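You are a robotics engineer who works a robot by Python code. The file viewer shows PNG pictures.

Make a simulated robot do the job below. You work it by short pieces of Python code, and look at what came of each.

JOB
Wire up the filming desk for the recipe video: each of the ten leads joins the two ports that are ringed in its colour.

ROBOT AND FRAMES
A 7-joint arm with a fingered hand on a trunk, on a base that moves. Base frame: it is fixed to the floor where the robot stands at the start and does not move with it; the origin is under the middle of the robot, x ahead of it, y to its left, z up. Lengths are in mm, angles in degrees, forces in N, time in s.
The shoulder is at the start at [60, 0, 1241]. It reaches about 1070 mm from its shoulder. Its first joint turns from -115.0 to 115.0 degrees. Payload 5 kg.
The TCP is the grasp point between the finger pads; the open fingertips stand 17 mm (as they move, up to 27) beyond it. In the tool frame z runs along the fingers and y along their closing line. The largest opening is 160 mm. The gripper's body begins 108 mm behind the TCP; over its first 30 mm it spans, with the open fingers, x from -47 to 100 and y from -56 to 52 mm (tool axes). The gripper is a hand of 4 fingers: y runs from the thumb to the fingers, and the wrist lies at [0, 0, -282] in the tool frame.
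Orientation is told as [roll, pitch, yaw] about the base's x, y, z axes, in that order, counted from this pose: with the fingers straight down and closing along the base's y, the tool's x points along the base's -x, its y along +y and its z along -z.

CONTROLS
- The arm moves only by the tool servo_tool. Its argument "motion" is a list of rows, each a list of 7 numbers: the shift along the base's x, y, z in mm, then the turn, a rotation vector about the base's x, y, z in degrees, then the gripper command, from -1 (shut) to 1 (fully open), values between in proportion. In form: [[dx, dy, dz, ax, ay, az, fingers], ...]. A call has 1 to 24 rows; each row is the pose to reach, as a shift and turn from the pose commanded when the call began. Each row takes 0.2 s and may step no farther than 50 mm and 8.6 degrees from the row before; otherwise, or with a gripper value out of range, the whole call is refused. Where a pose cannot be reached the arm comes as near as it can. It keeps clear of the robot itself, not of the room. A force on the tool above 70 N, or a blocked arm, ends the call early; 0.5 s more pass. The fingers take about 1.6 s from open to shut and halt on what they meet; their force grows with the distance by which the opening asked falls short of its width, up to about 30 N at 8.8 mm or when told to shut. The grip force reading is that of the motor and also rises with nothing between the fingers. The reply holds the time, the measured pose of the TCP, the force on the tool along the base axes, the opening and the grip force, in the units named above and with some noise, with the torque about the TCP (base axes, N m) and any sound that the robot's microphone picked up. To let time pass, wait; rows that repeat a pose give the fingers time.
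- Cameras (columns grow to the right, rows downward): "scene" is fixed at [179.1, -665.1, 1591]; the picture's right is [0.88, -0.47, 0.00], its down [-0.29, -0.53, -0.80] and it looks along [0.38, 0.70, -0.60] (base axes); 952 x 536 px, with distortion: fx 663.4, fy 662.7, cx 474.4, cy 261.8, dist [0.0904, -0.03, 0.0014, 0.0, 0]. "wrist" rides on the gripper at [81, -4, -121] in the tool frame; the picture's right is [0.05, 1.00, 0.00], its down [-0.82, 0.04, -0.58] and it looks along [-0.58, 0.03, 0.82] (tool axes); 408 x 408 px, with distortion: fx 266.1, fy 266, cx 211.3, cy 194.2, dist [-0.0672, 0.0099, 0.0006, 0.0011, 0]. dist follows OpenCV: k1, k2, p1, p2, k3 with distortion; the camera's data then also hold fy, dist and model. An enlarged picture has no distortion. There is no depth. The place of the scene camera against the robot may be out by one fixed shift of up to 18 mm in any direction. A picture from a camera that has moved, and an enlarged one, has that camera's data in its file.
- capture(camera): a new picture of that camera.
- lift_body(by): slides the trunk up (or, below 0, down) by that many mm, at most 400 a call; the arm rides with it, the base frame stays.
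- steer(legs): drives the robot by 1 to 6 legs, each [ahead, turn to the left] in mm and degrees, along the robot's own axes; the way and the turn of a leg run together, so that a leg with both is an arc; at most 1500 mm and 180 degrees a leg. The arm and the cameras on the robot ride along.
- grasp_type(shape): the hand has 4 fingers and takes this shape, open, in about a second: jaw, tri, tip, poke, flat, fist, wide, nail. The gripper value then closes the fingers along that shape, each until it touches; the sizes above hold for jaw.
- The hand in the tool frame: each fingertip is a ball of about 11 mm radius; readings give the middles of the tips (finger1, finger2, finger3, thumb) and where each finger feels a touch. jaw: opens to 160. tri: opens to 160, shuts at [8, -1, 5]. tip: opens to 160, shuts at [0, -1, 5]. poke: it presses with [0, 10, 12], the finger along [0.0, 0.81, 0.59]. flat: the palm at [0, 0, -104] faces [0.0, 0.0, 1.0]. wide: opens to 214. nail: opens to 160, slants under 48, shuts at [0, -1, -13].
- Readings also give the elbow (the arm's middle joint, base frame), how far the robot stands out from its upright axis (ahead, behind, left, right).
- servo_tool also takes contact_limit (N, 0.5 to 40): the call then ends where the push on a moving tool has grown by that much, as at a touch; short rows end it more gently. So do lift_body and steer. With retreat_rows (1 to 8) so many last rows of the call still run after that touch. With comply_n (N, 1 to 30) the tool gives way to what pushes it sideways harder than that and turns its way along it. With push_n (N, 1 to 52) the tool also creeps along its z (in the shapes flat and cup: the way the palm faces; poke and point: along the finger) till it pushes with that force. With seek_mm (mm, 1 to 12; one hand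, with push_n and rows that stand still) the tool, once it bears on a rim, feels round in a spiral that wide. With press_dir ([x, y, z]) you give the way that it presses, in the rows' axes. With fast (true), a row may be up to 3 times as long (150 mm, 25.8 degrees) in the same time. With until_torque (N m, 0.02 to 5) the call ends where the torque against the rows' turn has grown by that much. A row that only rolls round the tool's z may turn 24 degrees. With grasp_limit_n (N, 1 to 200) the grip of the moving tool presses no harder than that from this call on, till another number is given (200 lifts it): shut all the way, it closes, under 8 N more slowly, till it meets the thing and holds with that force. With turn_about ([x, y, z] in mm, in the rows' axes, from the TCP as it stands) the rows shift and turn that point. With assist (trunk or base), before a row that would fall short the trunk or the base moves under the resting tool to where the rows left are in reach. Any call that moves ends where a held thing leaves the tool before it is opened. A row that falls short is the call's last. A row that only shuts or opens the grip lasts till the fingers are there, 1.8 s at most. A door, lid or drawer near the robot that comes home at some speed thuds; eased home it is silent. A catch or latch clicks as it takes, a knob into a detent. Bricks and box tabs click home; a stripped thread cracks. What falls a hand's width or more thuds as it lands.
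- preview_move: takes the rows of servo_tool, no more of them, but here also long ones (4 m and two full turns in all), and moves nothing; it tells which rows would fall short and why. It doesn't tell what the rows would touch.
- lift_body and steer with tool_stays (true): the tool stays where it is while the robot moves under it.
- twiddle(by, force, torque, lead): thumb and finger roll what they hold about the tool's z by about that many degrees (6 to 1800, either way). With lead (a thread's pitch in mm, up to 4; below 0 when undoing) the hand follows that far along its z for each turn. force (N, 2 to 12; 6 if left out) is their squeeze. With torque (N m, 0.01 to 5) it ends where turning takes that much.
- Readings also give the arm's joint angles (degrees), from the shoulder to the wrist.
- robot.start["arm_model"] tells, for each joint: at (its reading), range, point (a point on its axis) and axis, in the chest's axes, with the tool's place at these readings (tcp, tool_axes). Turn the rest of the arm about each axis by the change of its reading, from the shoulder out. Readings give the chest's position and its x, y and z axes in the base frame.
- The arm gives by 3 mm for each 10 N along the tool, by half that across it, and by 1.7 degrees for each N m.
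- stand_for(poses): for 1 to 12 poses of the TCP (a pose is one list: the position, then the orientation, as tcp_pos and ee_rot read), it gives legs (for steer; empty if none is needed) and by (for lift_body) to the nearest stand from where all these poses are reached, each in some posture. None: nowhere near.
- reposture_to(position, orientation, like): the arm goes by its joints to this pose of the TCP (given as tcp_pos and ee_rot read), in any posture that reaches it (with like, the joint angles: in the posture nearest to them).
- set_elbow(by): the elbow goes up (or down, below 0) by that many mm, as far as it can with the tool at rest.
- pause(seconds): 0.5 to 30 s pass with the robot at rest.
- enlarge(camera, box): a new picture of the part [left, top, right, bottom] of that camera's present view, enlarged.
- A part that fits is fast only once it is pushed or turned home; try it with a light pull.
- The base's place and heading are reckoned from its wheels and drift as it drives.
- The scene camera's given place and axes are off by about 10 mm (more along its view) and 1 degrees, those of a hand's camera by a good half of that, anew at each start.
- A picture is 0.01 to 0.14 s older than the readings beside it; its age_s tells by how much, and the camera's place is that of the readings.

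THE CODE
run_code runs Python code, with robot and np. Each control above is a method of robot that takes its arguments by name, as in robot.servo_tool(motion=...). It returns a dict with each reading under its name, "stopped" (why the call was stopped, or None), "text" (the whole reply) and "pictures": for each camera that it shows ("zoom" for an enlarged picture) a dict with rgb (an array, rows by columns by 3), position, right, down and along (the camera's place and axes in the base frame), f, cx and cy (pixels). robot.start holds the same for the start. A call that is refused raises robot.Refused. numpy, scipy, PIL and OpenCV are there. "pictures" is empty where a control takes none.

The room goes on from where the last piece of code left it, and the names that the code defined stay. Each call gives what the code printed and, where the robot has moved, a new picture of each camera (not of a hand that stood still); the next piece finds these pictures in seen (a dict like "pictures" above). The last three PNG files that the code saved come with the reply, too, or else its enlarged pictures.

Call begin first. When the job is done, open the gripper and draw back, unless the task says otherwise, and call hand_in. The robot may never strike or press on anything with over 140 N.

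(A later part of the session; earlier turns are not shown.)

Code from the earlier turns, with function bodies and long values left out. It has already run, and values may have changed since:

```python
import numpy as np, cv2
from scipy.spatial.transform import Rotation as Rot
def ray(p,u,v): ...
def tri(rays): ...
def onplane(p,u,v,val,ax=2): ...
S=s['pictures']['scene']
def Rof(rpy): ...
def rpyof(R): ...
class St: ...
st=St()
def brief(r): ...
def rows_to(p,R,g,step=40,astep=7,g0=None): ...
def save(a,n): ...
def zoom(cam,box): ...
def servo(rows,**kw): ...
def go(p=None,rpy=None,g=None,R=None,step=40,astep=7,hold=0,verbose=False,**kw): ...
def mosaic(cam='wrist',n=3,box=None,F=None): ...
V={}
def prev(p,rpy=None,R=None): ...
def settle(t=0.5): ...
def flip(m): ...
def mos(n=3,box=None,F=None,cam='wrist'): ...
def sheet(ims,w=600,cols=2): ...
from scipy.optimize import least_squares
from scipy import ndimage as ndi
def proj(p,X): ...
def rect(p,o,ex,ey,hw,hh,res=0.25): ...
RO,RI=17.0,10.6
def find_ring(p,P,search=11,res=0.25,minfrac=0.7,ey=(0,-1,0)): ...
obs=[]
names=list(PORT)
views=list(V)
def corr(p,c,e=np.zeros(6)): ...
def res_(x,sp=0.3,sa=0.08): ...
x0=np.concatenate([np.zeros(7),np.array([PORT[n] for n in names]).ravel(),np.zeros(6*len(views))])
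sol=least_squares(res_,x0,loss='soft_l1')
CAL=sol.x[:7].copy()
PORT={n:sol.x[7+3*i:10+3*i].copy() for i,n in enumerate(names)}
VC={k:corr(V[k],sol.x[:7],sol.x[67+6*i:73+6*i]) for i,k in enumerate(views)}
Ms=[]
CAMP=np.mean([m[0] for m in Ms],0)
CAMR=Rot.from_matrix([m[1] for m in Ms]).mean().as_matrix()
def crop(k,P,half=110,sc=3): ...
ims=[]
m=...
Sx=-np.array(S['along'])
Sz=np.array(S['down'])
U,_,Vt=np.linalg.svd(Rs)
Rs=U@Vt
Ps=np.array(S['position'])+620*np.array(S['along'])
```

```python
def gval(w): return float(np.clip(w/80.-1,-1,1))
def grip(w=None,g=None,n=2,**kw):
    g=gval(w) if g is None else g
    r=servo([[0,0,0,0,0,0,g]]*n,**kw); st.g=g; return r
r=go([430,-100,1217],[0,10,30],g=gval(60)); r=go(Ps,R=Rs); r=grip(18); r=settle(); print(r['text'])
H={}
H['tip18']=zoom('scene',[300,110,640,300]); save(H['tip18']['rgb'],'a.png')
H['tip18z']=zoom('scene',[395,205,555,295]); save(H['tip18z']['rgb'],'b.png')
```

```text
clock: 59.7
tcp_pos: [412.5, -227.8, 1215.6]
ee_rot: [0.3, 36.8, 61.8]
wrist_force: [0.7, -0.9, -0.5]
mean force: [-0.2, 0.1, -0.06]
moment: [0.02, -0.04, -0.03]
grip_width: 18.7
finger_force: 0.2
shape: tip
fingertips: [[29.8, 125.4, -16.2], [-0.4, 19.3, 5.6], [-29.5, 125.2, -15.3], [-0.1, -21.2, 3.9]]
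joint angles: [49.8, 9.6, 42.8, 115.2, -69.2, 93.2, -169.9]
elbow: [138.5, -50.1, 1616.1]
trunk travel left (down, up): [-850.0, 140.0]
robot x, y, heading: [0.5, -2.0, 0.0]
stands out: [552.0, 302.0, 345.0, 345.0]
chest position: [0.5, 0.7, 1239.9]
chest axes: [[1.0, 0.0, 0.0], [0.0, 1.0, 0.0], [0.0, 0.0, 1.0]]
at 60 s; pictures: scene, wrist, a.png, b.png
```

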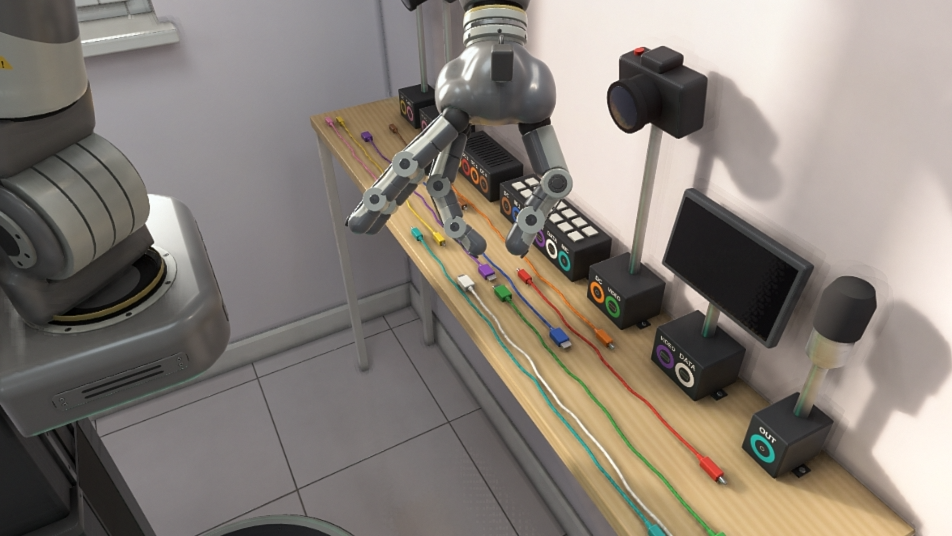

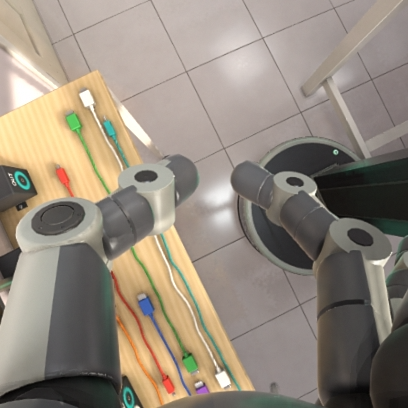

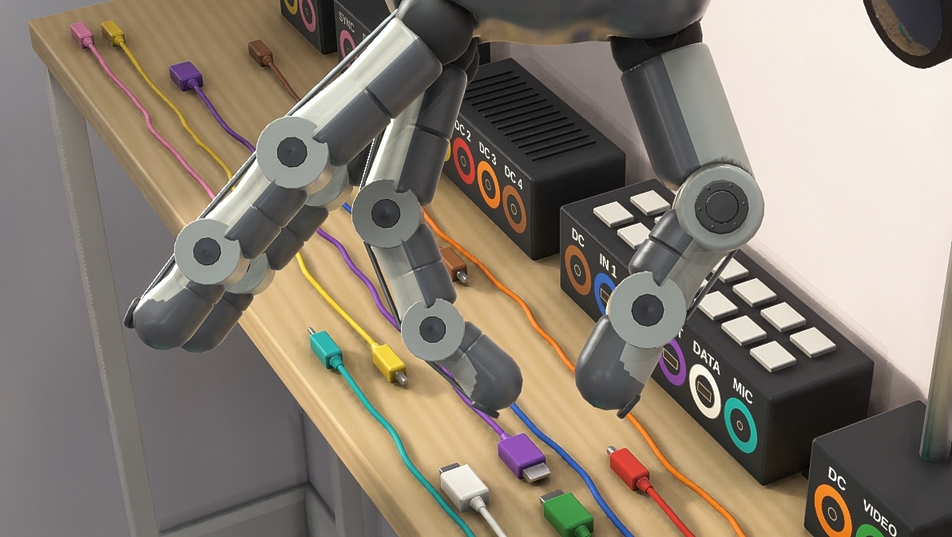

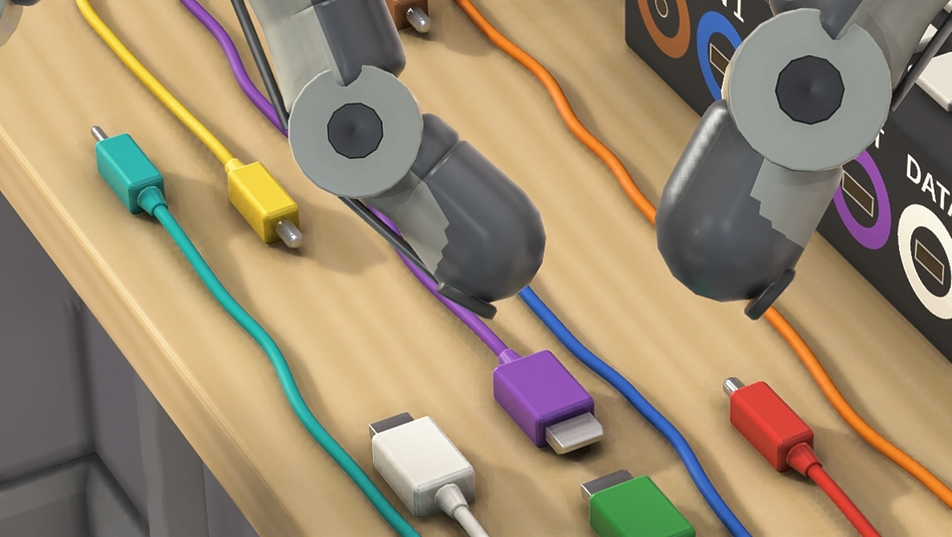

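```python
from scipy.spatial import ConvexHull
def sph(n=400):
    i=np.arange(n)+.5; ph=np.arccos(1-2*i/n); th=np.pi*(1+5**.5)*i
    return np.c_[np.cos(th)*np.sin(ph),np.sin(th)*np.sin(ph),np.cos(ph)]
COL={'purple':(150,70,175),'blue':(55,105,205),'green':(75,160,60),'teal':(50,175,155),'pink':(235,130,155),'red':(225,55,42),'orange':(235,120,35),'brown':(175,100,58),'yellow':(235,195,50),'white':(240,230,210)}
def chroma(a):
    a=np.asarray(a,float)+4; return a/a.sum(-1,keepdims=True)
def like(a,col):
    c=chroma(COL[col]); d=np.linalg.norm(chroma(a)-c,axis=-1)
    sg={'white':0.04,'brown':0.055,'yellow':0.07,'orange':0.08,'pink':0.07}.get(col,0.12)
    l=np.exp(-(d/sg)**4)
    v=np.asarray(a,float).max(-1)
    if col=='white': l=l/(1+np.exp(-(v-140)/10))
    else: l=l/(1+np.exp(-(v-45)/5))
    return l
CORN=np.array([[a,b,c] for a in(-1,1) for b in(-1,1) for c in(-1,1)],float)
def inner(dim):
    L,W_,H_,r=dim; return CORN*np.array([L/2-r,W_/2-r,H_/2-r])+np.array([-L/2,0,0])
def silpts(p,o,R,dim,sp=1.0):
    # returns for each silhouette sample: (corner i, corner j, t), image normal
    C=o+inner(dim)@R.T; uv=proj(p,C); h=ConvexHull(uv).vertices; cen=uv.mean(0); out=[]
    for a,b in zip(h,np.roll(h,-1)):
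        e=uv[b]-uv[a]; n=np.array([e[1],-e[0]])/np.linalg.norm(e)
        if n@(uv[a]-cen)<0: n=-n
        z=(C[a]-p['position'])@p['along']; m=max(1,int(np.linalg.norm(e)*z/p['f']/sp))
        for t in (np.arange(m)+.5)/m: out.append((a,b,t,n[0],n[1]))
    return np.array(out)
def silpos(p,o,R,dim,sm):
    C=o+inner(dim)@R.T; X=C[sm[:,0].astype(int)]*(1-sm[:,2:3])+C[sm[:,1].astype(int)]*sm[:,2:3]
    d=X-p['position']; d/=np.linalg.norm(d,axis=1,keepdims=True)
    uv=proj(p,X); tx=-sm[:,4:5]*p['right']+sm[:,3:4]*p['down']
    N=np.cross(d,tx); N/=np.linalg.norm(N,axis=1,keepdims=True)
    N*=np.sign(np.sum(N*(sm[:,3:4]*p['right']+sm[:,4:5]*p['down']),1))[:,None]
    return proj(p,X+dim[3]*N),p['f']/((X-p['position'])@p['along'])
def search(p,uv,nrm,pxmm,col,rng,block=None):
    ts=np.arange(-rng-0.8,rng+0.8,0.05); k=max(6,int(2.2/pxmm.mean()/0.05)); 
    if 'f32' not in p: p['f32']=cv2.GaussianBlur(p['rgb'].astype(np.float32),(0,0),0.7)
    P=(uv[:,None,:]+nrm[:,None,:]*(ts[None,:,None]*pxmm[:,None,None])).astype(np.float32)
    pr=cv2.remap(p['f32'],P[...,0],P[...,1],cv2.INTER_CUBIC,borderMode=cv2.BORDER_CONSTANT).clip(0,255)
    pr=ndi.gaussian_filter1d(pr,1.5,axis=1)
    l=like(pr,col); g=np.linalg.norm(np.gradient(pr,axis=1),axis=2)
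    li=np.roll(l,k,1); lo=np.roll(l,-k,1); w=(li-lo).clip(0,1); w[:,:k]=0; w[:,-k:]=0
    sc=g*(w>0.45)*np.exp(-(ts/rng)**2/2); j=sc.argmax(1); i=np.arange(len(j))
    ok=(sc.max(1)>0.15)&(g[i,j]>=g[i,np.clip(j-2,0,len(ts)-1)])&(g[i,j]>=g[i,np.clip(j+2,0,len(ts)-1)])
    pt=P[i,j].astype(float); h_,w_=p['rgb'].shape[:2]
    ok&=(pt[:,0]>4)&(pt[:,0]<w_-5)&(pt[:,1]>4)&(pt[:,1]<h_-5)
    if block is not None: ok&=~block(p,pt)
    return pt,ok
def fitbox(pics,col,unpack,x0,prior=None,rngs=(4,2,1,0.6),block=None,fs=0.15):
    x=np.array(x0,float)
    for rng in rngs:
        o,R,dim=unpack(x); D=[]
        for p in pics:
            sm=silpts(p,o,R,dim); uv,k=silpos(p,o,R,dim,sm); pt,ok=search(p,uv,sm[:,3:5],k,col,rng,block)
            D.append((p,sm[ok],pt[ok],len(sm)))
        def f(x):
            o,R,dim=unpack(x); out=[]
            for p,sm,pt,_ in D:
                if len(sm)==0: continue
                uv,k=silpos(p,o,R,dim,sm); out.append(np.sum((uv-pt)*sm[:,3:5],1)/k)
            out.append(prior(x) if prior else 1e-3*(x-np.array(x0)))
            return np.concatenate(out)
        so=least_squares(f,x,loss='cauchy',f_scale=max(fs,rng/5)); x=so.x
    n=sum(len(d[1]) for d in D); tot=sum(d[3] for d in D); rs=so.fun[:n]
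    return x,dict(n=n,tot=tot,inl=int((np.abs(rs)<0.3).sum()),med=float(np.median(np.abs(rs))) if n else 9,D=D,J=so.jac)
def drawbox(p,o,R,dim,half=None,sc=2,pts=None,pin=9):
    sm=silpts(p,o,R,dim,0.7); uv,k=silpos(p,o,R,dim,sm); c=proj(p,o+R@np.array([-dim[0]/2+3,0,0])); half=half or int(30*k.mean())
    c=np.round(c); im=cv2.getRectSubPix(p['rgb'],(2*half+1,2*half+1),(float(c[0]),float(c[1]))); sc=sc if sc>8 else sc*(2*half+1)
    s_=sc/(2*half+1); im=cv2.resize(im,(int(sc),int(sc)),interpolation=cv2.INTER_CUBIC)
    T=lambda a: tuple(np.round((a-c+half+.5)*s_-.5).astype(int))
    for a in uv: cv2.circle(im,T(a),1,(0,0,0),-1)
    if pts is not None:
        for a in pts: cv2.circle(im,T(a),1,(0,255,255),-1)
    cv2.drawMarker(im,T(proj(p,o+R@np.array([pin,0,0]))),(255,0,0),cv2.MARKER_CROSS,9)
    return im
Rz=lambda a: Rot.from_euler('z',a,degrees=True).as_matrix()
res={}
for col,xy,yaw,dim,vs in [('purple',(572,79),-90,(27,18,12,1.5),['s80','c1','c2','c3','c4','c5','c7','c8']),('green',(568,44),90,(27,18,12,1.5),['s80','c1','c2','c3','c4','c7']),('white',(530,97),90,(27,18,12,1.5),['s80','c1','c2','c3','c4','c7']),('red',(615,65),90,(27,13,12,1.5),['s80','c1','c2','c3','c4','c7','c8'])]:
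    un=lambda x:(np.array([x[0],x[1],x[2]+x[6]/2]),Rz(x[3]),(x[4],x[5],x[6],x[7]))
    x,info=fitbox([VC[k] for k in vs],col,un,[xy[0],xy[1],884,yaw,*dim],rngs=(6,4,2,1,0.6))
    print(col,x,info['n'],info['tot'],info['inl'],info['med']); res[col]=[drawbox(d[0],*un(x),sc=260,pts=d[2]) for d in info['D']][:6]
save(np.vstack([np.hstack(v) for v in res.values()]),'a.png')
```

```text
purple [569.14  79.26 882.4  -89.16  27.51  19.07  11.98   2.23] 486 618 483 0.08346367039284097
green [564.92  44.89 888.72  90.54  28.08  21.74   5.83   2.64] 327 475 303 0.07295316687415287
white [525.44  96.57 882.56  90.59  28.    18.97  12.33   2.32] 343 476 339 0.06198789350633516
red [618.49  64.79 882.35  91.4   27.88  12.15  12.     2.34] 377 467 377 0.059007174081478285
at 60 s; pictures: a.png
```

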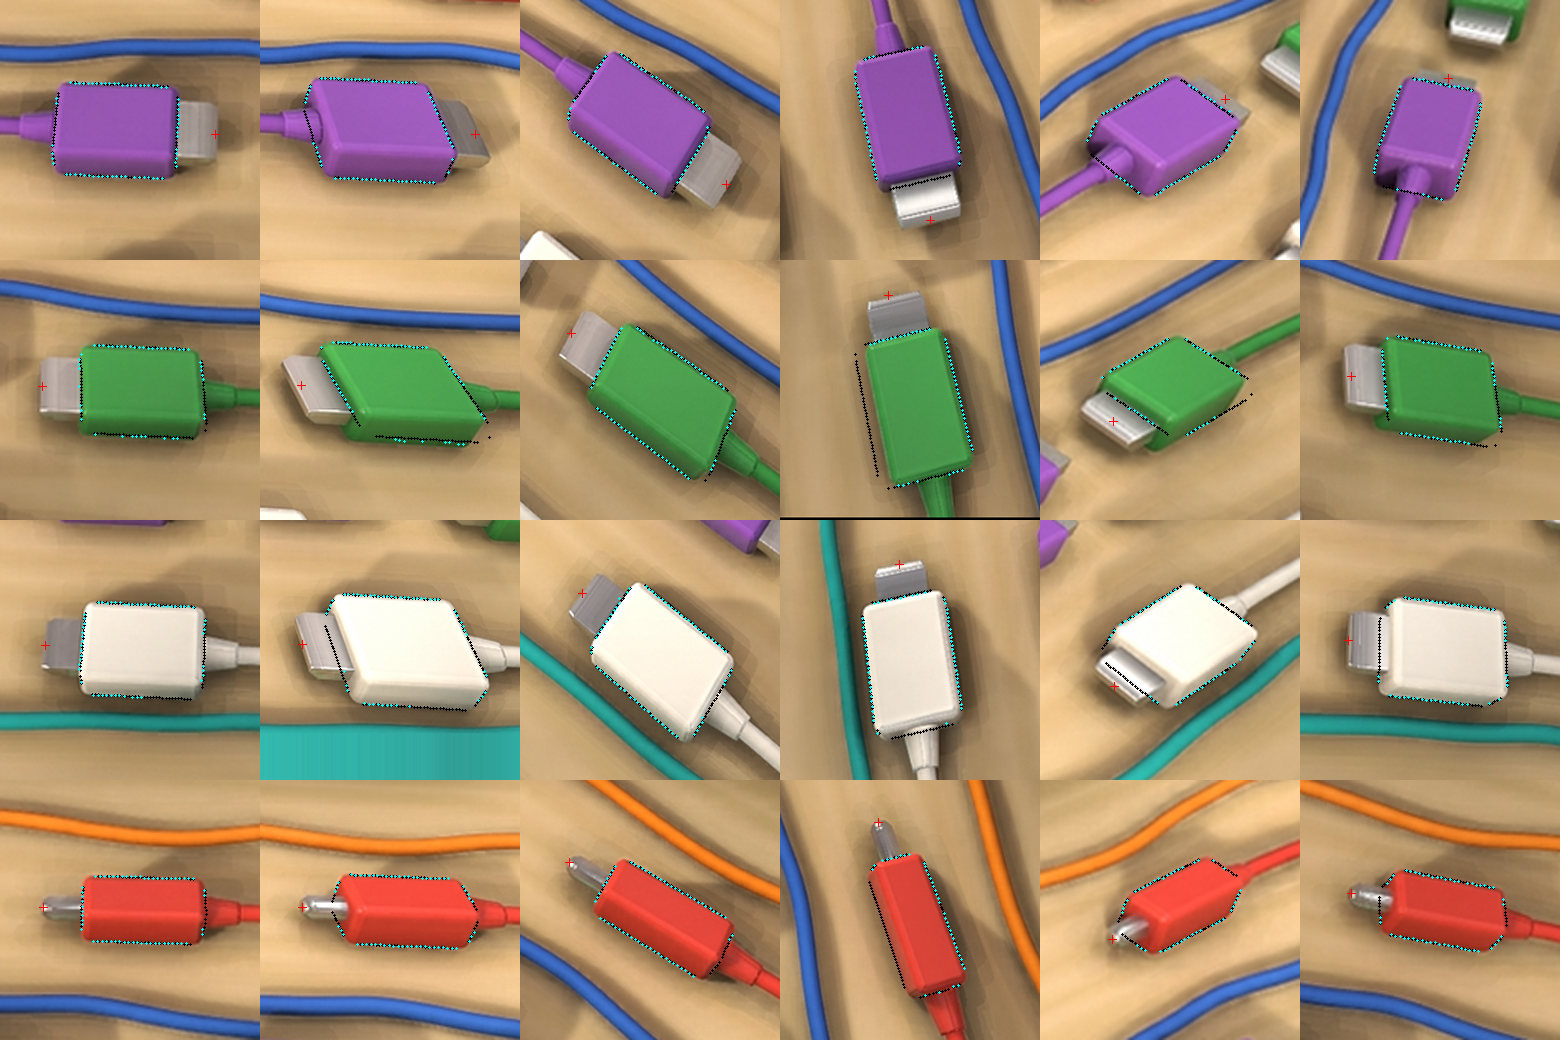

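```python
ZD=882.3
FLAT=['purple','green','blue','white']
DIM={c:((28,19,12,2.1) if c in FLAT else (28,12,12,2.1)) for c in COL}
def plug_on_desk(pics,col,c0,yaw0,rngs=(5,3,1.5,0.7),block=None):
    # c0: centre of body
    un=lambda x:(np.array([x[0],x[1],ZD+6])+Rz(x[2])@np.array([14,0,0]),Rz(x[2]),DIM[col])
    x,info=fitbox(pics,col,un,[c0[0],c0[1],yaw0],rngs=rngs,block=block)
    return x,info,[drawbox(d[0],*un(x),sc=260,pts=d[2]) for d in info['D']]
px={'pink+':('s560',50,826),'pink-':('s560',966,871),'yellow+':('s560',101,773),'yellow-':('s300',783,808),'purple+':('s560',364,728),'purple-':('s80',547,726),'brown+':('s560',380,604),'brown-':('s300',588,629),'orange+':('s560',648,599),'orange-':('s-150',548,585),'blue+':('s560',750,683),'blue-':('s-150',465,677),'red+':('s80',645,638),'red-':('s-380',562,623),'green+':('s80',690,740),'green-':('s-380',735,739),'white+':('s80',565,823),'white-':('s-380',812,831),'teal+':('s300',703,875),'teal-':('s-380',645,857)}
PL={};ims=[]
for n,(k,u,v) in px.items():
    c0=onplane(VC[k],u,v,ZD+6); x,info,im=plug_on_desk([VC[k]],n[:-1],c0,90 if n[-1]=='+' else -90,rngs=(2,1,0.6)); PL[n]=x; print(n,x,info['inl'],info['tot']); ims+=im
save(sheet(ims,240,5),'a.png')
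for nm,(k,u,v) in {'edgeL':('s560',300,935),'edgeR':('s-380',700,934),'cornerR':('s-380',943,936),'backR':('s-380',834,449),'backL':('s560',146,428)}.items(): print(nm,onplane(VC[k],u,v,ZD))
print('top S',onplane(VC['s80'],500,447,680.5,0),'topL',onplane(VC['s560'],330,445,674.7,0))
mm=corr(flip(m) if isinstance(m,dict) else V['s560'],CAL) if False else None
```

```text
pink+ [510.17 767.15  91.12] 56 72
pink- [515.21 407.05 -89.11] 62 72
yellow+ [533.71 756.81  90.94] 45 69
yellow- [539.02 216.82 -89.56] 56 67
purple+ [561.06 653.1   91.39] 71 80
purple- [568.97  93.09 -89.28] 69 78
brown+ [628.73 660.69  89.66] 49 67
brown- [624.89 300.56 -90.41] 44 66
orange+ [640.3  530.56  90.39] 59 66
orange- [ 647.94 -129.48  -88.5 ] 54 66
blue+ [595.49 484.1   89.4 ] 59 79
blue- [591.36 -95.94 -90.16] 55 78
red+ [618.85  50.91  91.28] 59 66
red- [ 628.34 -368.74  -88.48] 59 66
green+ [566.3   30.71  90.59] 65 78
green- [ 570.38 -448.81  -89.5 ] 69 78
white+ [525.72  82.79  90.74] 60 78
white- [ 531.06 -477.39  -89.42] 70 81
teal+ [509.7  250.34  90.41] 54 64
teal- [ 516.24 -409.64  -89.52] 57 64
edgeL [476.73 659.74 882.3 ]
edgeR [ 489.61 -431.84  882.3 ]
cornerR [ 494.64 -524.75  882.3 ]
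backR [ 772.2  -523.15  882.3 ]
backL [755.81 833.28 882.3 ]
top S [680.5  122.65 948.8 ] topL [674.7  681.73 947.29]
at 60 s; pictures: a.png
```

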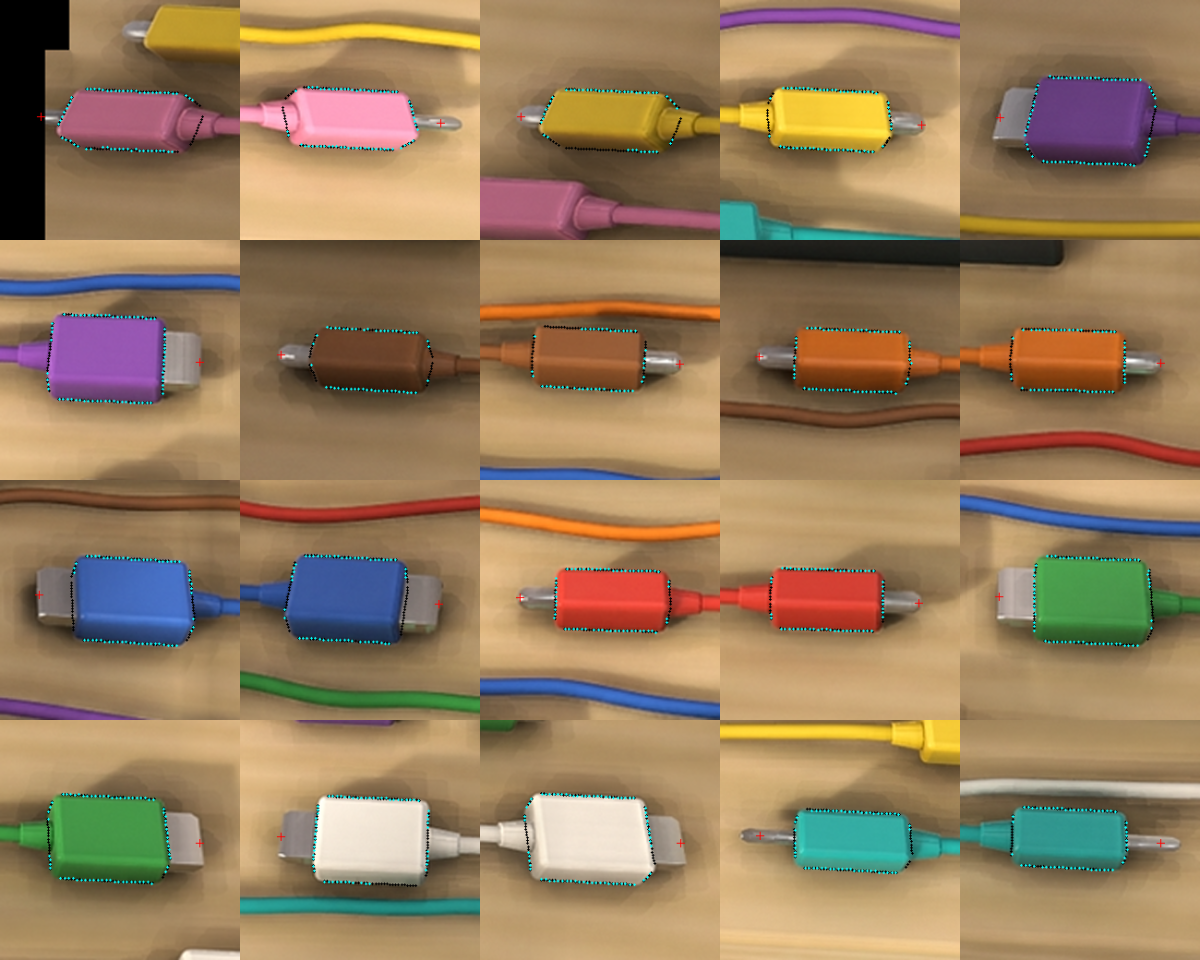

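```python
r=go([430,-100,1217],[0,10,30]); r=go([420,420,1200],[0,-20,0]); r=settle()
ZS=[zoom('scene',b) for b in ([310,90,510,230],[400,170,640,310],[500,230,740,400],[620,380,860,536])]
pts3=[];pts2=[]
for n,uv in {'pink+':(329,122),'pink-':(388,192),'teal+':(417,233),'white+':(465,283),'blue-':(559,337),'orange-':(603,337),'red-':(710,467),'brown+':(393,128)}.items():
    pts3.append([PL[n][0],PL[n][1],ZD+6]); pts2.append(uv)
for n,uv in {'L_yellow':(403,107),'S_brown':(507,205),'S_teal':(564,261),'M_white':(685,375),'X_teal':(762,448)}.items():
    pts3.append(PORT[n]); pts2.append(uv)
def sproj(p,X):
    A=np.array([p['right'],p['down'],p['along']]); K=np.array([[p['f'],0,p['cx']],[0,p['fy'],p['cy']],[0,0,1]])
    return cv2.projectPoints((np.array(X,float)-p['position'])@A.T,np.zeros(3),np.zeros(3),K,np.array(p['dist'],float))[0][:,0]
so=least_squares(lambda c:(sproj(corr(S,c),pts3)-np.array(pts2)).ravel(),np.zeros(6)); print(so.x,np.abs(so.fun).max()); SCAL=so.x
for it in range(2):
    ob=[]
    for z in ZS:
        q=corr(z,SCAL)
        for n,P in PORT.items():
            uv=proj(q,P)
            if 40<uv[0]<912 and 40<uv[1]<q['rgb'].shape[0]-40:
                o=find_ring(q,P,search=6,minfrac=0.6)
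                if o: ob.append((z,P,o['uv']))
        for n,x in PL.items():
            P=np.array([x[0],x[1],ZD+6]); uv=proj(q,P)
            if 60<uv[0]<892 and 50<uv[1]<q['rgb'].shape[0]-50:
                xx,info,_=plug_on_desk([q],n[:-1],x,x[2],rngs=(3,1.5,0.8))
                if info['inl']>0.5*info['tot']: ob.append((z,P,proj(q,[xx[0],xx[1],ZD+6])))
    so=least_squares(lambda c:np.concatenate([proj(corr(z,c),P)-uv for z,P,uv in ob]),SCAL,loss='soft_l1'); SCAL=so.x
    print(len(ob),SCAL,np.std(so.fun),np.abs(so.fun).max())
SC=corr(S,SCAL); print(SC['position'])
print('lens',onplane(SC,623,103,-80.5,1),'lens low',onplane(SC,630,132,-80.5,1),'poleB',onplane(SC,652,150,-80.5,1))
print('mon pole',onplane(SC,712,320,-235,1),'mic',onplane(SC,815,310,-385,1),onplane(SC,812,385,-385,1))
for uv in [(688,189),(661,262),(770,345),(805,262)]: print([onplane(SC,*uv,x,0) for x in (700,715)])
```

```text
[ -5.55  11.09 -12.96  -1.02  -1.49   0.38] 1.1666342863619548
42 [ -3.07   7.03 -12.64  -1.18  -1.62   0.59] 0.31096523794819597 1.0692065494774852
41 [ -3.14   7.23 -12.56  -1.17  -1.62   0.58] 0.32658641934612637 1.1740976930678926
[ 169.53 -676.28 1592.81]
lens [ 670.58  -80.5  1236.54] lens low [ 687.73  -80.5  1193.26] poleB [ 729.04  -80.5  1156.17]
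mon pole [ 734.43 -235.    973.78] mic [ 684.68 -385.   1134.13] [ 733.21 -385.    998.34]
[array([ 700.  , -181.73, 1159.58]), array([ 715.  , -167.75, 1147.32])]
[array([ 700. , -161.6, 1034.4]), array([ 715.  , -147.05, 1018.61])]
[array([ 700.  , -343.73, 1040.99]), array([ 715.  , -334.32, 1025.38])]
[array([ 700.  , -349.37, 1163.97]), array([ 715.  , -340.12, 1151.84])]
at 66 s; pictures: scene, wrist, 202_zoom.png, 203_zoom.png, 204_zoom.png
```

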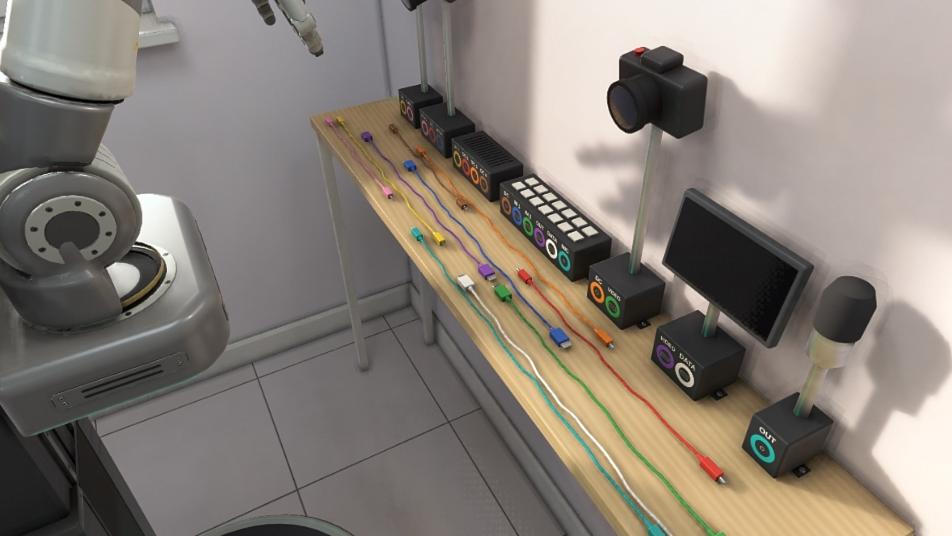

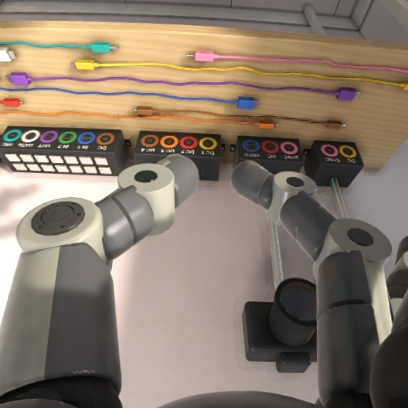

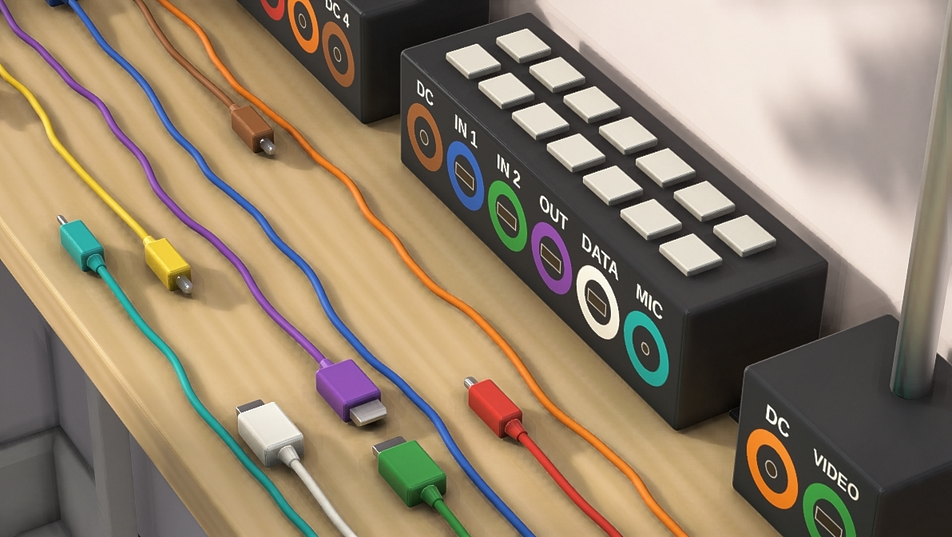

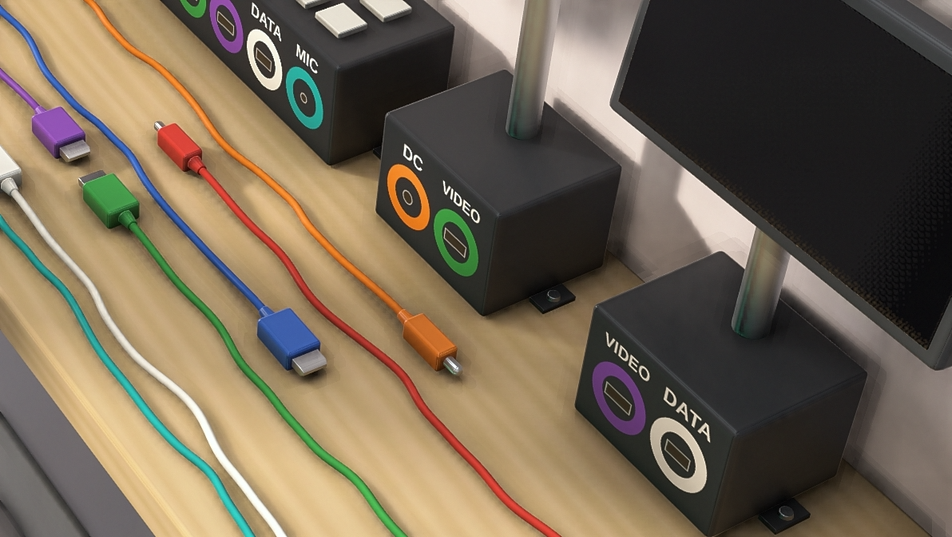

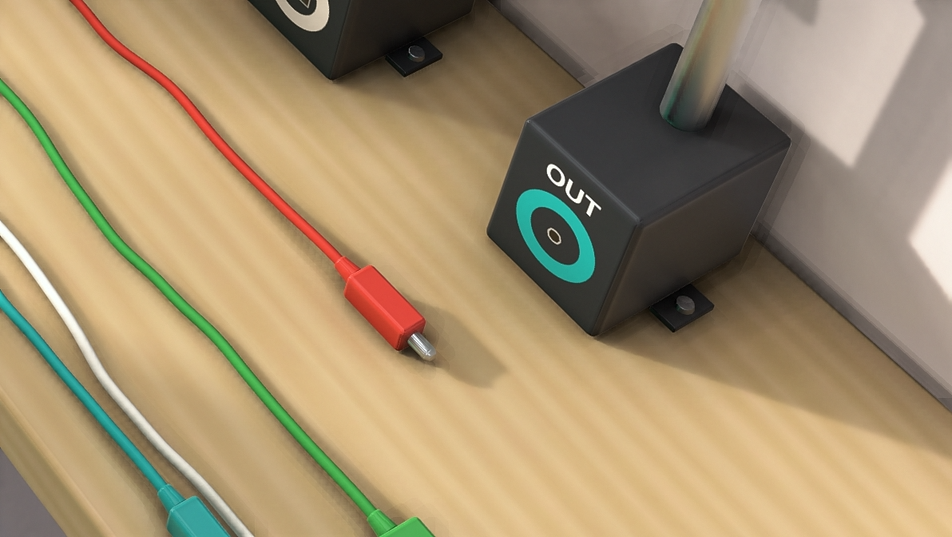

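```python
AL=0.56
def facex(y): return 681.4-0.0098*y
BOX={'desk':([484,-524,ZD-25],[770,835,ZD])}
for d in 'LAPSBMX':
    ys=[PORT[n][1] for n in PORT if n[0]==d]; BOX[d]=([facex(np.mean(ys))-0.3,min(ys)-25,ZD],[760,max(ys)+25,948.6])
    if d in 'LABMX': y=np.mean(ys); BOX[d+'pole']=([facex(y)+38,y-9,940],[760,y+9,1250])
BOX.update(wall=([757,-900,0],[900,1200,2500]),headB=([660,-150,1185],[760,-10,1310]),headA=([645,470,1170],[760,770,1320]),mon=([700,-350,1010],[760,-135,1170]),mic=([690,-425,1020],[760,-345,1170]),keys=([690,10,948],[750,240,956]))
def chain(pts,rs,sp=3.):
    out=[]
    for i in range(len(pts)-1):
        a,b=np.array(pts[i],float),np.array(pts[i+1],float); n=int(np.linalg.norm(b-a)/sp)+1
        for t in np.linspace(0,1,n+1): out.append(list(a+(b-a)*t)+[rs[i]+(rs[i+1]-rs[i])*t])
    return out
def hand(w):
    e=(w-18.7)/4; M={}
    M['finger']=chain([(0,w/2+10,5.7),(0,w/2+33,-14.5),(0,59+e,-57),(0,38,-117)],[9.8,11,13,13])
    M['thumb']=chain([(0,-w/2-12,4.1),(0,-w/2-27,-22.5),(0,-63-e,-60),(0,-39,-117)],[11.4,13,17,17])
    M['nails']=[[x,w/2+10,17,1.6] for x in(-4,4)]+[[x,-w/2-17,15.8,1.6] for x in (-5,5)]
    for nm,x in (('idleF',-30),('idleR',30)): M[nm]=chain([(x,125,-15),(x,110,-40),(x,81,-75),(x,38,-117)],[10,12,14,14])+[[x+a,134,-8,1.6] for a in(-4,4)]
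    M['body']=chain([(0,-12,-150),(0,8,-150)],[48,48])+chain([(0,0,-170),(0,0,-300)],[42,52],10)
    M['cam']=[[86,-5,-133,24]]
    return {k:np.array(v,float) for k,v in M.items()}
IN={}   # plugs that are in their ports
def clear(p,R,w,skip=(),top=4):
    B=dict(BOX)
    for n in IN:
        P=PORT[n]; hw=DIM[n[2:]][1]/2; B['plug_'+n]=([P[0]-28,P[1]-hw,P[2]-6],[P[0],P[1]+hw,P[2]+6]); B['boot_'+n]=([P[0]-42,P[1]-3,P[2]-3],[P[0],P[1]+3,P[2]+3])
    out=[]
    for k,m in hand(w).items():
        X=np.array(p)+m[:,:3]@R.T
        for b,(lo,hi) in B.items():
            if (k,b) in skip: continue
            q=np.maximum(np.array(lo)-X,X-np.array(hi)); d=np.linalg.norm(np.maximum(q,0),axis=1)+np.minimum(q.max(1),0)-m[:,3]
            out.append((round(float(d.min()),1),k,b))
    return sorted(out)[:top]
PIN=np.array([0,-0.6,4.9]); RFIX=Rot.from_euler('x',2.3,degrees=True).as_matrix()
def Rgrasp(yaw,th,roll=0):
    return Rz(yaw)@Rot.from_euler('x',roll,degrees=True).as_matrix()@RFIX@Rof([0,-th,0])
def grasp_pose(x,th,s_=6,hb=13.3,yaw=None,roll=0):
    R=Rgrasp(x[2] if yaw is None else yaw,th,roll); c=np.array([x[0],x[1],ZD+hb])+Rz(x[2])@np.array([-14+s_,0,0])
    return c-R@PIN,R
for n,x in PL.items():
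    print(n,clear(*grasp_pose(x,33),DIM[n[:-1]][1]+8,skip=[('nails','desk'),('finger','desk'),('thumb','desk')],top=2))
def campose(pic):
    q=corr(flip(pic) if not pic.get('flipped') else pic,CAL); A=np.array([q['right'],q['down'],q['along']]).T
    R=A@CAMR.T; return q['position']-R@CAMP,R
def now():
    return campose(robot.capture(camera='wrist')['pictures']['wrist'])
for d in [[0,0,0],[0,0,0],[0.5,0,0],[0,0.5,0],[0,0,0.5],[-0.5,0,0],[0,-.5,0],[0,0,-.5],[10,0,0],[-10,0,0]]:
    r=go(st.p+d,hold=1); p,R=now(); print(d,p-st.p,np.array(r['tcp_pos'])-st.p,Rot.from_matrix(R@st.R.T).as_rotvec(degrees=True))
```

```text
pink+ [(57.9, 'cam', 'desk'), (70.8, 'idleR', 'desk')]
pink- [(8.7, 'idleR', 'desk'), (26.7, 'idleR', 'P')]
yellow+ [(48.6, 'body', 'headA'), (55.8, 'idleR', 'desk')]
yellow- [(5.7, 'idleF', 'S'), (8.7, 'idleR', 'desk')]
purple+ [(20.6, 'body', 'headA'), (30.2, 'thumb', 'A')]
purple- [(-24.2, 'idleF', 'S'), (-24.0, 'idleR', 'S')]
brown+ [(-31.6, 'body', 'headA'), (-10.1, 'thumb', 'A')]
brown- [(-37.6, 'idleR', 'P'), (-22.0, 'idleF', 'P')]
orange+ [(-30.8, 'thumb', 'A'), (7.8, 'nails', 'A')]
orange- [(-28.2, 'idleR', 'B'), (-27.6, 'finger', 'B')]
blue+ [(-1.1, 'thumb', 'P'), (13.6, 'idleR', 'desk')]
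blue- [(-25.8, 'idleR', 'B'), (-25.0, 'idleF', 'B')]
red+ [(-19.8, 'thumb', 'S'), (-11.5, 'thumb', 'keys')]
red- [(-19.4, 'idleF', 'X'), (-6.6, 'idleF', 'wall')]
green+ [(32.3, 'thumb', 'S'), (34.1, 'idleR', 'desk')]
green- [(-18.0, 'idleR', 'X'), (8.7, 'idleR', 'desk')]
white+ [(57.9, 'cam', 'desk'), (61.1, 'idleR', 'desk')]
white- [(8.7, 'idleR', 'desk'), (26.2, 'idleR', 'X')]
teal+ [(57.9, 'cam', 'desk'), (71.7, 'idleR', 'desk')]
teal- [(8.7, 'idleR', 'desk'), (32.6, 'idleR', 'X')]
[0, 0, 0] [0.11 2.41 1.66] [1.2 1.9 0.2] [-0.   -0.16  0.11]
[0, 0, 0] [0.1  2.41 1.65] [1.2 1.9 0.2] [-0.   -0.15  0.11]
[0.5, 0, 0] [-0.4   2.41  1.65] [0.7 1.9 0.2] [-0.   -0.15  0.11]
[0, 0.5, 0] [-0.63  0.49  0.24] [-0.2 -0.4 -0.2] [ 0.01 -0.2   0.05]
[0, 0, 0.5] [-0.21  1.05  0.32] [0.2 0.4 1.1] [-0.01 -0.14  0.04]
[-0.5, 0, 0] [-1.57  1.55  0.86] [-0.3  1.3  0.4] [ 0.04 -0.11  0.06]
[0, -0.5, 0] [-0.12 -0.3   0.82] [0.3 0.1 0.9] [ 0.01 -0.14  0.15]
[0, 0, -0.5] [-0.11  0.04  1.15] [0.3 0.4 1.3] [ 0.   -0.15  0.17]
[10, 0, 0] [-0.06 -1.03  1.45] [-0.4 -0.6 -0.3] [-0.07 -0.11  0.05]
[-10, 0, 0] [-1.61  1.99  0.14] [-0.2  1.1 -1.4] [-0.02 -0.15  0.16]
at 71 s; pictures: scene, wrist
```

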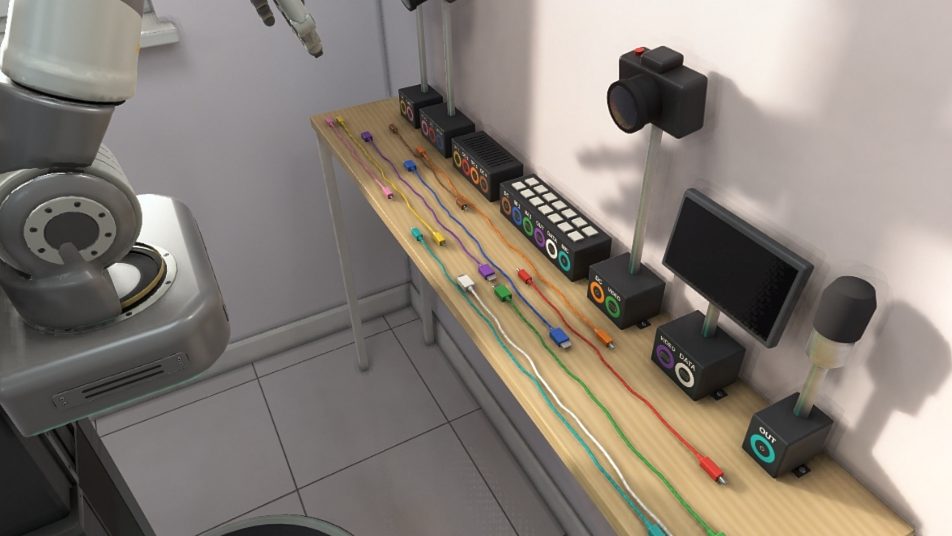

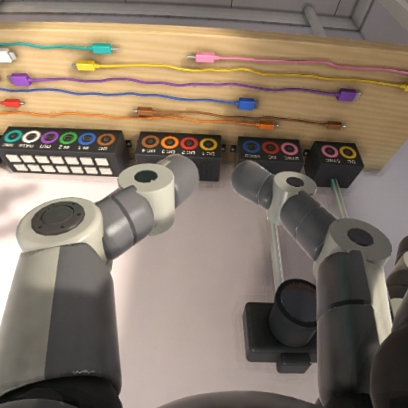

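```python
TW=[np.eye(3),np.zeros(3)]  # base -> desk map correction (identity until the base drives)
def wcorr(m):
    q=corr(m,CAL); Rw,tw=TW
    q.update(position=Rw@q['position']+tw,right=Rw@q['right'],down=Rw@q['down'],along=Rw@q['along']); return q
def wpose(q):
    A=np.array([q['right'],q['down'],q['along']]).T; R=A@CAMR.T; return q['position']-R@CAMP,R
def rings_in(q,search=5,minfrac=0.55,only=None):
    ob=[]
    h,w=q['rgb'].shape[:2]
    for n,P in PORT.items():
        if only and n not in only: continue
        if (P-q['position'])@q['along']<30: continue
        uv=proj(q,P)
        if 10<uv[0]<w-10 and 10<uv[1]<h-10:
            o=find_ring(q,P,search=search,minfrac=minfrac)
            if o: ob.append((n,o))
    return ob
def localize(q,ob=None,sp=2.,sa=0.08,**kw):
    ob=rings_in(q,**kw) if ob is None else ob
    if not ob: return q,np.zeros(6),[]
    def f(e):
        qq=corr(q,np.zeros(6),e); return np.concatenate([(proj(qq,PORT[n])-o['uv'])/0.2 for n,o in ob]+[e[:3]/sp,e[3:]/sa])
    e=least_squares(f,np.zeros(6),loss='soft_l1').x
    return corr(q,np.zeros(6),e),e,[n for n,o in ob]
r=go([520,200,1100],[0,-30,0],g=gval(60)); r=go([600,130,960],[0,-30,0])
for d in [[0,0,0],[0,0,0],[0.5,0,0],[0,0.5,0],[0,0,0.5],[-0.5,0,0],[0,-.5,0],[0,0,-.5],[3,0,0],[3,0,0],[3,0,0],[3,0,0],[0,1,0],[0,1,0],[0,-1,0],[0,-1,0]]:
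    r=go(st.p+d,hold=1); q=wcorr(flip(zoom('wrist',[100,20,330,250]))); qq,e,ns=localize(q); 
    print(d,'cam',wpose(q)[0]-st.p,'tcp',np.array(r['tcp_pos'])-st.p,'vis',wpose(qq)[0]-st.p,len(ns),r['joint angles'][:4],r['chest position'])
save(q['rgb'],'a.png')
```

```text
[0, 0, 0] cam [-2.55  1.23  0.49] tcp [-1.4  1.1  1.3] vis [-0.28  1.73  0.59] 3 [16.1, 38.0, 38.8, 126.6] [-0.4, 1.0, 1240.8]
[0, 0, 0] cam [-2.36  1.23  0.38] tcp [-1.2  1.1  1.2] vis [-0.41  1.93  0.79] 3 [16.1, 38.0, 38.8, 126.6] [-0.2, 0.9, 1240.8]
[0.5, 0, 0] cam [-2.32  1.21  1.07] tcp [-0.2  1.8 -0.6] vis [0.44 1.23 0.43] 3 [16.1, 38.1, 38.7, 126.4] [-0.1, 0.9, 1240.8]
[0, 0.5, 0] cam [-2.52  0.74  1.08] tcp [-0.4  1.4 -0.5] vis [0.23 0.82 0.48] 3 [16.1, 38.1, 38.7, 126.5] [-0.2, 0.9, 1240.8]
[0, 0, 0.5] cam [-2.52  0.73  0.58] tcp [-0.4  1.4 -1. ] vis [ 0.22  0.81 -0.01] 3 [16.1, 38.1, 38.7, 126.5] [-0.2, 0.9, 1240.8]
[-0.5, 0, 0] cam [-2.02  0.74  0.58] tcp [ 0.1  1.4 -1. ] vis [ 0.74  0.81 -0.03] 3 [16.1, 38.1, 38.7, 126.5] [-0.2, 0.9, 1240.8]
[0, -0.5, 0] cam [-1.76  0.92  0.47] tcp [-1.2  0.2  0.6] vis [ 0.31  0.63 -0.09] 3 [16.2, 38.0, 38.7, 126.6] [-0.2, 0.8, 1240.8]
[0, 0, -0.5] cam [-1.66  0.99  0.98] tcp [-1.1  0.3  1.1] vis [0.31 0.74 0.46] 3 [16.2, 38.0, 38.7, 126.6] [-0.2, 0.9, 1240.8]
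[3, 0, 0] cam [-0.02 -1.38 -0.25] tcp [-1.5 -0.8 -0.8] vis [0.56 0.38 0.23] 3 [16.1, 38.2, 38.5, 126.0] [0.0, 0.9, 1240.8]
[3, 0, 0] cam [-0.78  0.07 -0.96] tcp [-0.1 -0.2  0. ] vis [ 1.13 -0.3   0.18] 3 [16.0, 38.4, 38.3, 125.4] [-0.2, 0.9, 1240.8]
[3, 0, 0] cam [ 0.42  0.02 -0.47] tcp [0.2 0.8 0. ] vis [0.49 0.42 0.3 ] 3 [15.9, 38.6, 38.2, 125.0] [-0.1, 0.9, 1240.8]
[3, 0, 0] cam [-0.62 -0.05 -0.36] tcp [ 0.4 -0.8 -0.1] vis [ 0.77 -0.47  0.39] 3 [15.9, 38.8, 38.0, 124.5] [0.0, 0.8, 1240.8]
[0, 1, 0] cam [-0.86 -0.81  1.17] tcp [-1.1  0.   0.6] vis [-0.09 -0.77  1.34] 3 [15.8, 38.6, 38.1, 124.7] [-0.4, 0.9, 1240.8]
[0, 1, 0] cam [-0.44  0.05  0.02] tcp [-0.4 -0.3  1.3] vis [ 0.54 -0.26 -0.02] 3 [15.6, 38.8, 38.0, 124.4] [-0.2, 0.9, 1240.8]
[0, -1, 0] cam [-1.12 -0.37 -0.25] tcp [-1.1  0.  -1.2] vis [0.18 0.26 0.18] 3 [15.7, 38.8, 38.0, 124.5] [-0.3, 0.8, 1240.8]
[0, -1, 0] cam [-0.61  0.47 -0.91] tcp [-0.7 -1.2 -0.7] vis [ 0.69 -0.25 -0.  ] 3 [15.8, 38.8, 38.0, 124.5] [-0.2, 0.8, 1240.8]
at 83 s; pictures: scene, wrist, a.png
```

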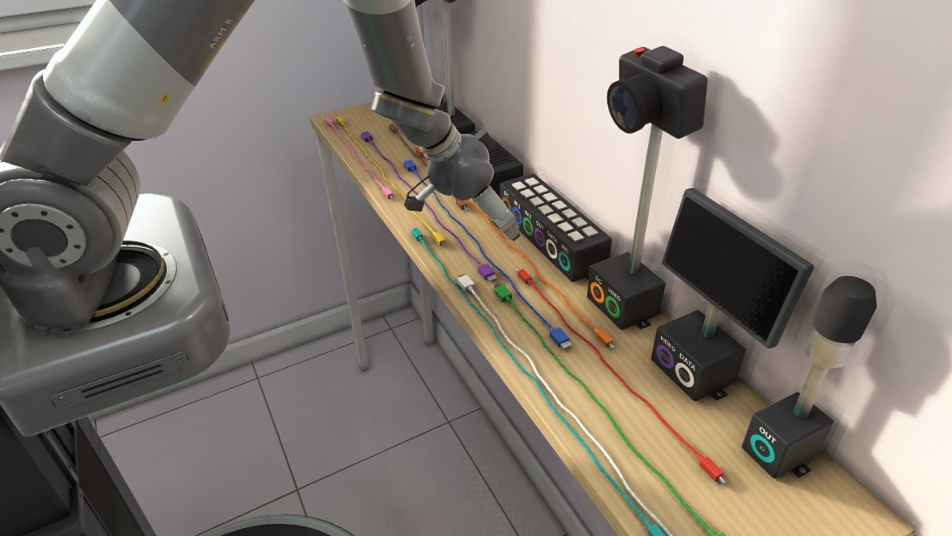

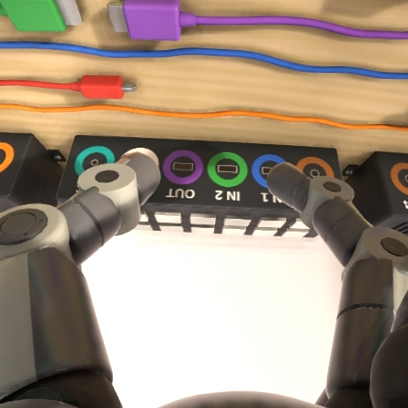

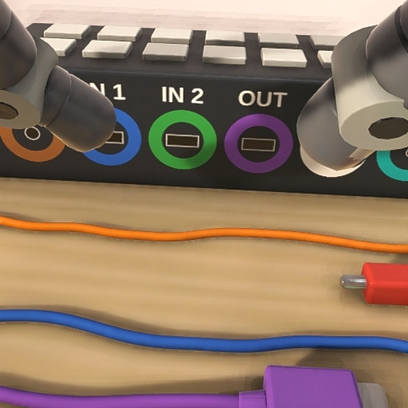

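```python
st.var=0.3; st.w=60
def W2B(p,R): return TW[0].T@(np.array(p,float)-TW[1]),TW[0].T@R
def cur(): return TW[0]@st.p+TW[1],TW[0]@st.R
def sync(r):
    z=np.array(r['tcp_pos']); n=1
    if 'wrist' in r['pictures']: z=(z+campose(r['pictures']['wrist'])[0])/2; n=2
    if np.linalg.norm(r['wrist_force'])>3: return
    st.var+=0.01; K=st.var/(st.var+0.3+0.5/n); st.p=st.p+K*(z-st.p); st.var*=1-K
    st.R=Rot.from_rotvec(0.2*Rot.from_matrix(Rof(r['ee_rot'])@st.R.T).as_rotvec()).as_matrix()@st.R
def mv(p=None,R=None,w=None,hold=1,**kw):
    p0,R0_=cur(); p=p0 if p is None else p; R=R0_ if R is None else R
    pb,Rb=W2B(p,R)
    if w is not None: st.w=w
    r=go(pb,R=Rb,g=None if w is None else gval(w),hold=hold,**kw)
    if r['stopped']: st.var=0.6
    elif np.linalg.norm(np.array(r['tcp_pos'])-st.p)<5: sync(r)
    return r
def rel(d,**kw): return mv(cur()[0]+np.array(d,float),**kw)
def shot(box=None,n=1,F=None,wt=0.7):
    m=flip(zoom('wrist',box or [0,0,408,408])) if n==1 else mos(n,box,F)
    q=wcorr(m); p,R=wpose(q); pc,Rc=cur()
    if np.linalg.norm(p-pc)<4: q['position']=q['position']+wt*(pc-p)
    q['w']=st.last['grip_width']; q['tips']=np.array(st.last['fingertips']); return q
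def sshot(P,half=80):
    u,v=sproj(SC,[P])[0]; hh=half*536/952
    u=np.clip(u,half,952-half); v=np.clip(v,hh,536-hh)
    return corr(zoom('scene',[u-half,v-hh,u+half,v+hh]),SCAL)
def hblock(pT,RT,w,margin=1.0,parts=('finger','thumb','nails')):
    M=np.vstack([v for k,v in hand(w).items() if k in parts]); X=pT+M[:,:3]@RT.T
    def blk(p,pt):
        d=np.c_[(pt[:,0]-p['cx'])/p['f'],(pt[:,1]-p['cy'])/p['f'],np.ones(len(pt))]@np.array([p['right'],p['down'],p['along']]); d/=np.linalg.norm(d,axis=1,keepdims=True)
        dist=np.linalg.norm(np.cross(d[:,None,:],(X-p['position'])[None]),axis=2)
        return (dist<M[:,3]+margin).any(1)
    return blk
def clear(p,R,w,skip=(),top=4,nolying=()):
    B={k:(np.array(v[0],float),np.array(v[1],float),None,None) for k,v in BOX.items()}
    for n in IN:
        P=PORT[n]; hw=DIM[n[2:]][1]/2; B['plug_'+n]=(P+[-28,-hw,-6],P+[0,hw,6],None,None); B['boot_'+n]=(P+[-42,-3,-3],P+[0,3,3],None,None)
    for n,x in PL.items():
        if n in nolying: continue
        hw=DIM[n[:-1]][1]/2; B[n]=(np.array([-14,-hw,0]),np.array([14,hw,12]),np.array([x[0],x[1],ZD]),Rz(x[2]))
    out=[]
    for k,m in hand(w).items():
        X0=np.array(p)+m[:,:3]@R.T
        for b,(lo,hi,o,Rb) in B.items():
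            if (k,b) in skip: continue
            X=X0 if o is None else (X0-o)@Rb
            q=np.maximum(lo-X,X-hi); d=np.linalg.norm(np.maximum(q,0),axis=1)+np.minimum(q.max(1),0)-m[:,3]
            out.append((round(float(d.min()),1),k,b))
    return sorted(out)[:top]
SK=[('nails','desk'),('finger','desk'),('thumb','desk')]
n='white-'; pg,Rg=grasp_pose(PL[n],33,6); print(pg,rpyof(Rg),clear(pg,Rg,27,SK,nolying=[n]))
r=mv([540,100,1040],Rof([0,-20,0])); r=mv([520,-300,1040],Rof([0,-20,-40])); r=mv(pg+[0,0,100],Rg,w=30); r=mv(pg+[0,0,30],Rg); print(r['joint angles'],r['grip_width'],r['fingertips'])
GB=[130,70,290,230]
q=shot(GB); pT,RT=wpose(q)
x,info,im=plug_on_desk([q],'white',PL[n],PL[n][2],rngs=(3,1.5,0.7),block=hblock(pT,RT,r['grip_width'])); print(x,PL[n],info['inl'],info['tot'])
def drawhand(q,im,pT,RT,w,sc):
    for k in ('finger','thumb','nails'):
        m=hand(w)[k]; m=m[[0]] if k!='nails' else m
        for a in m:
            X=pT+RT@a[:3]; uv=proj(q,X); rr=q['f']*a[3]/((X-q['position'])@q['along'])
            cv2.circle(im,tuple(np.round((uv+.5)*sc-.5).astype(int)),int(rr*sc),(0,255,255),1)
    return im
big=cv2.resize(q['rgb'],None,fx=2,fy=2,interpolation=cv2.INTER_CUBIC); save(drawhand(q,big,pT,RT,r['grip_width'],2),'a.png')
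```

```text
[ 531.38 -466.72  899.73] [  2.74 -32.97 -90.92] [(-3.1, 'finger', 'green-'), (8.7, 'idleR', 'desk'), (9.3, 'nails', 'green-'), (26.2, 'idleR', 'X')]
[41.3, 47.6, 8.9, 100.3, -85.8, 37.4, 20.9] 29.3 [[31.4, 118.8, -10.0], [-0.5, 25.2, 5.5], [-29.8, 117.8, -9.3], [0.1, -27.6, 4.2]]
[ 532.14 -476.78  -89.62] [ 531.06 -477.39  -89.42] 43 68
at 90 s; pictures: scene, wrist, a.png
```

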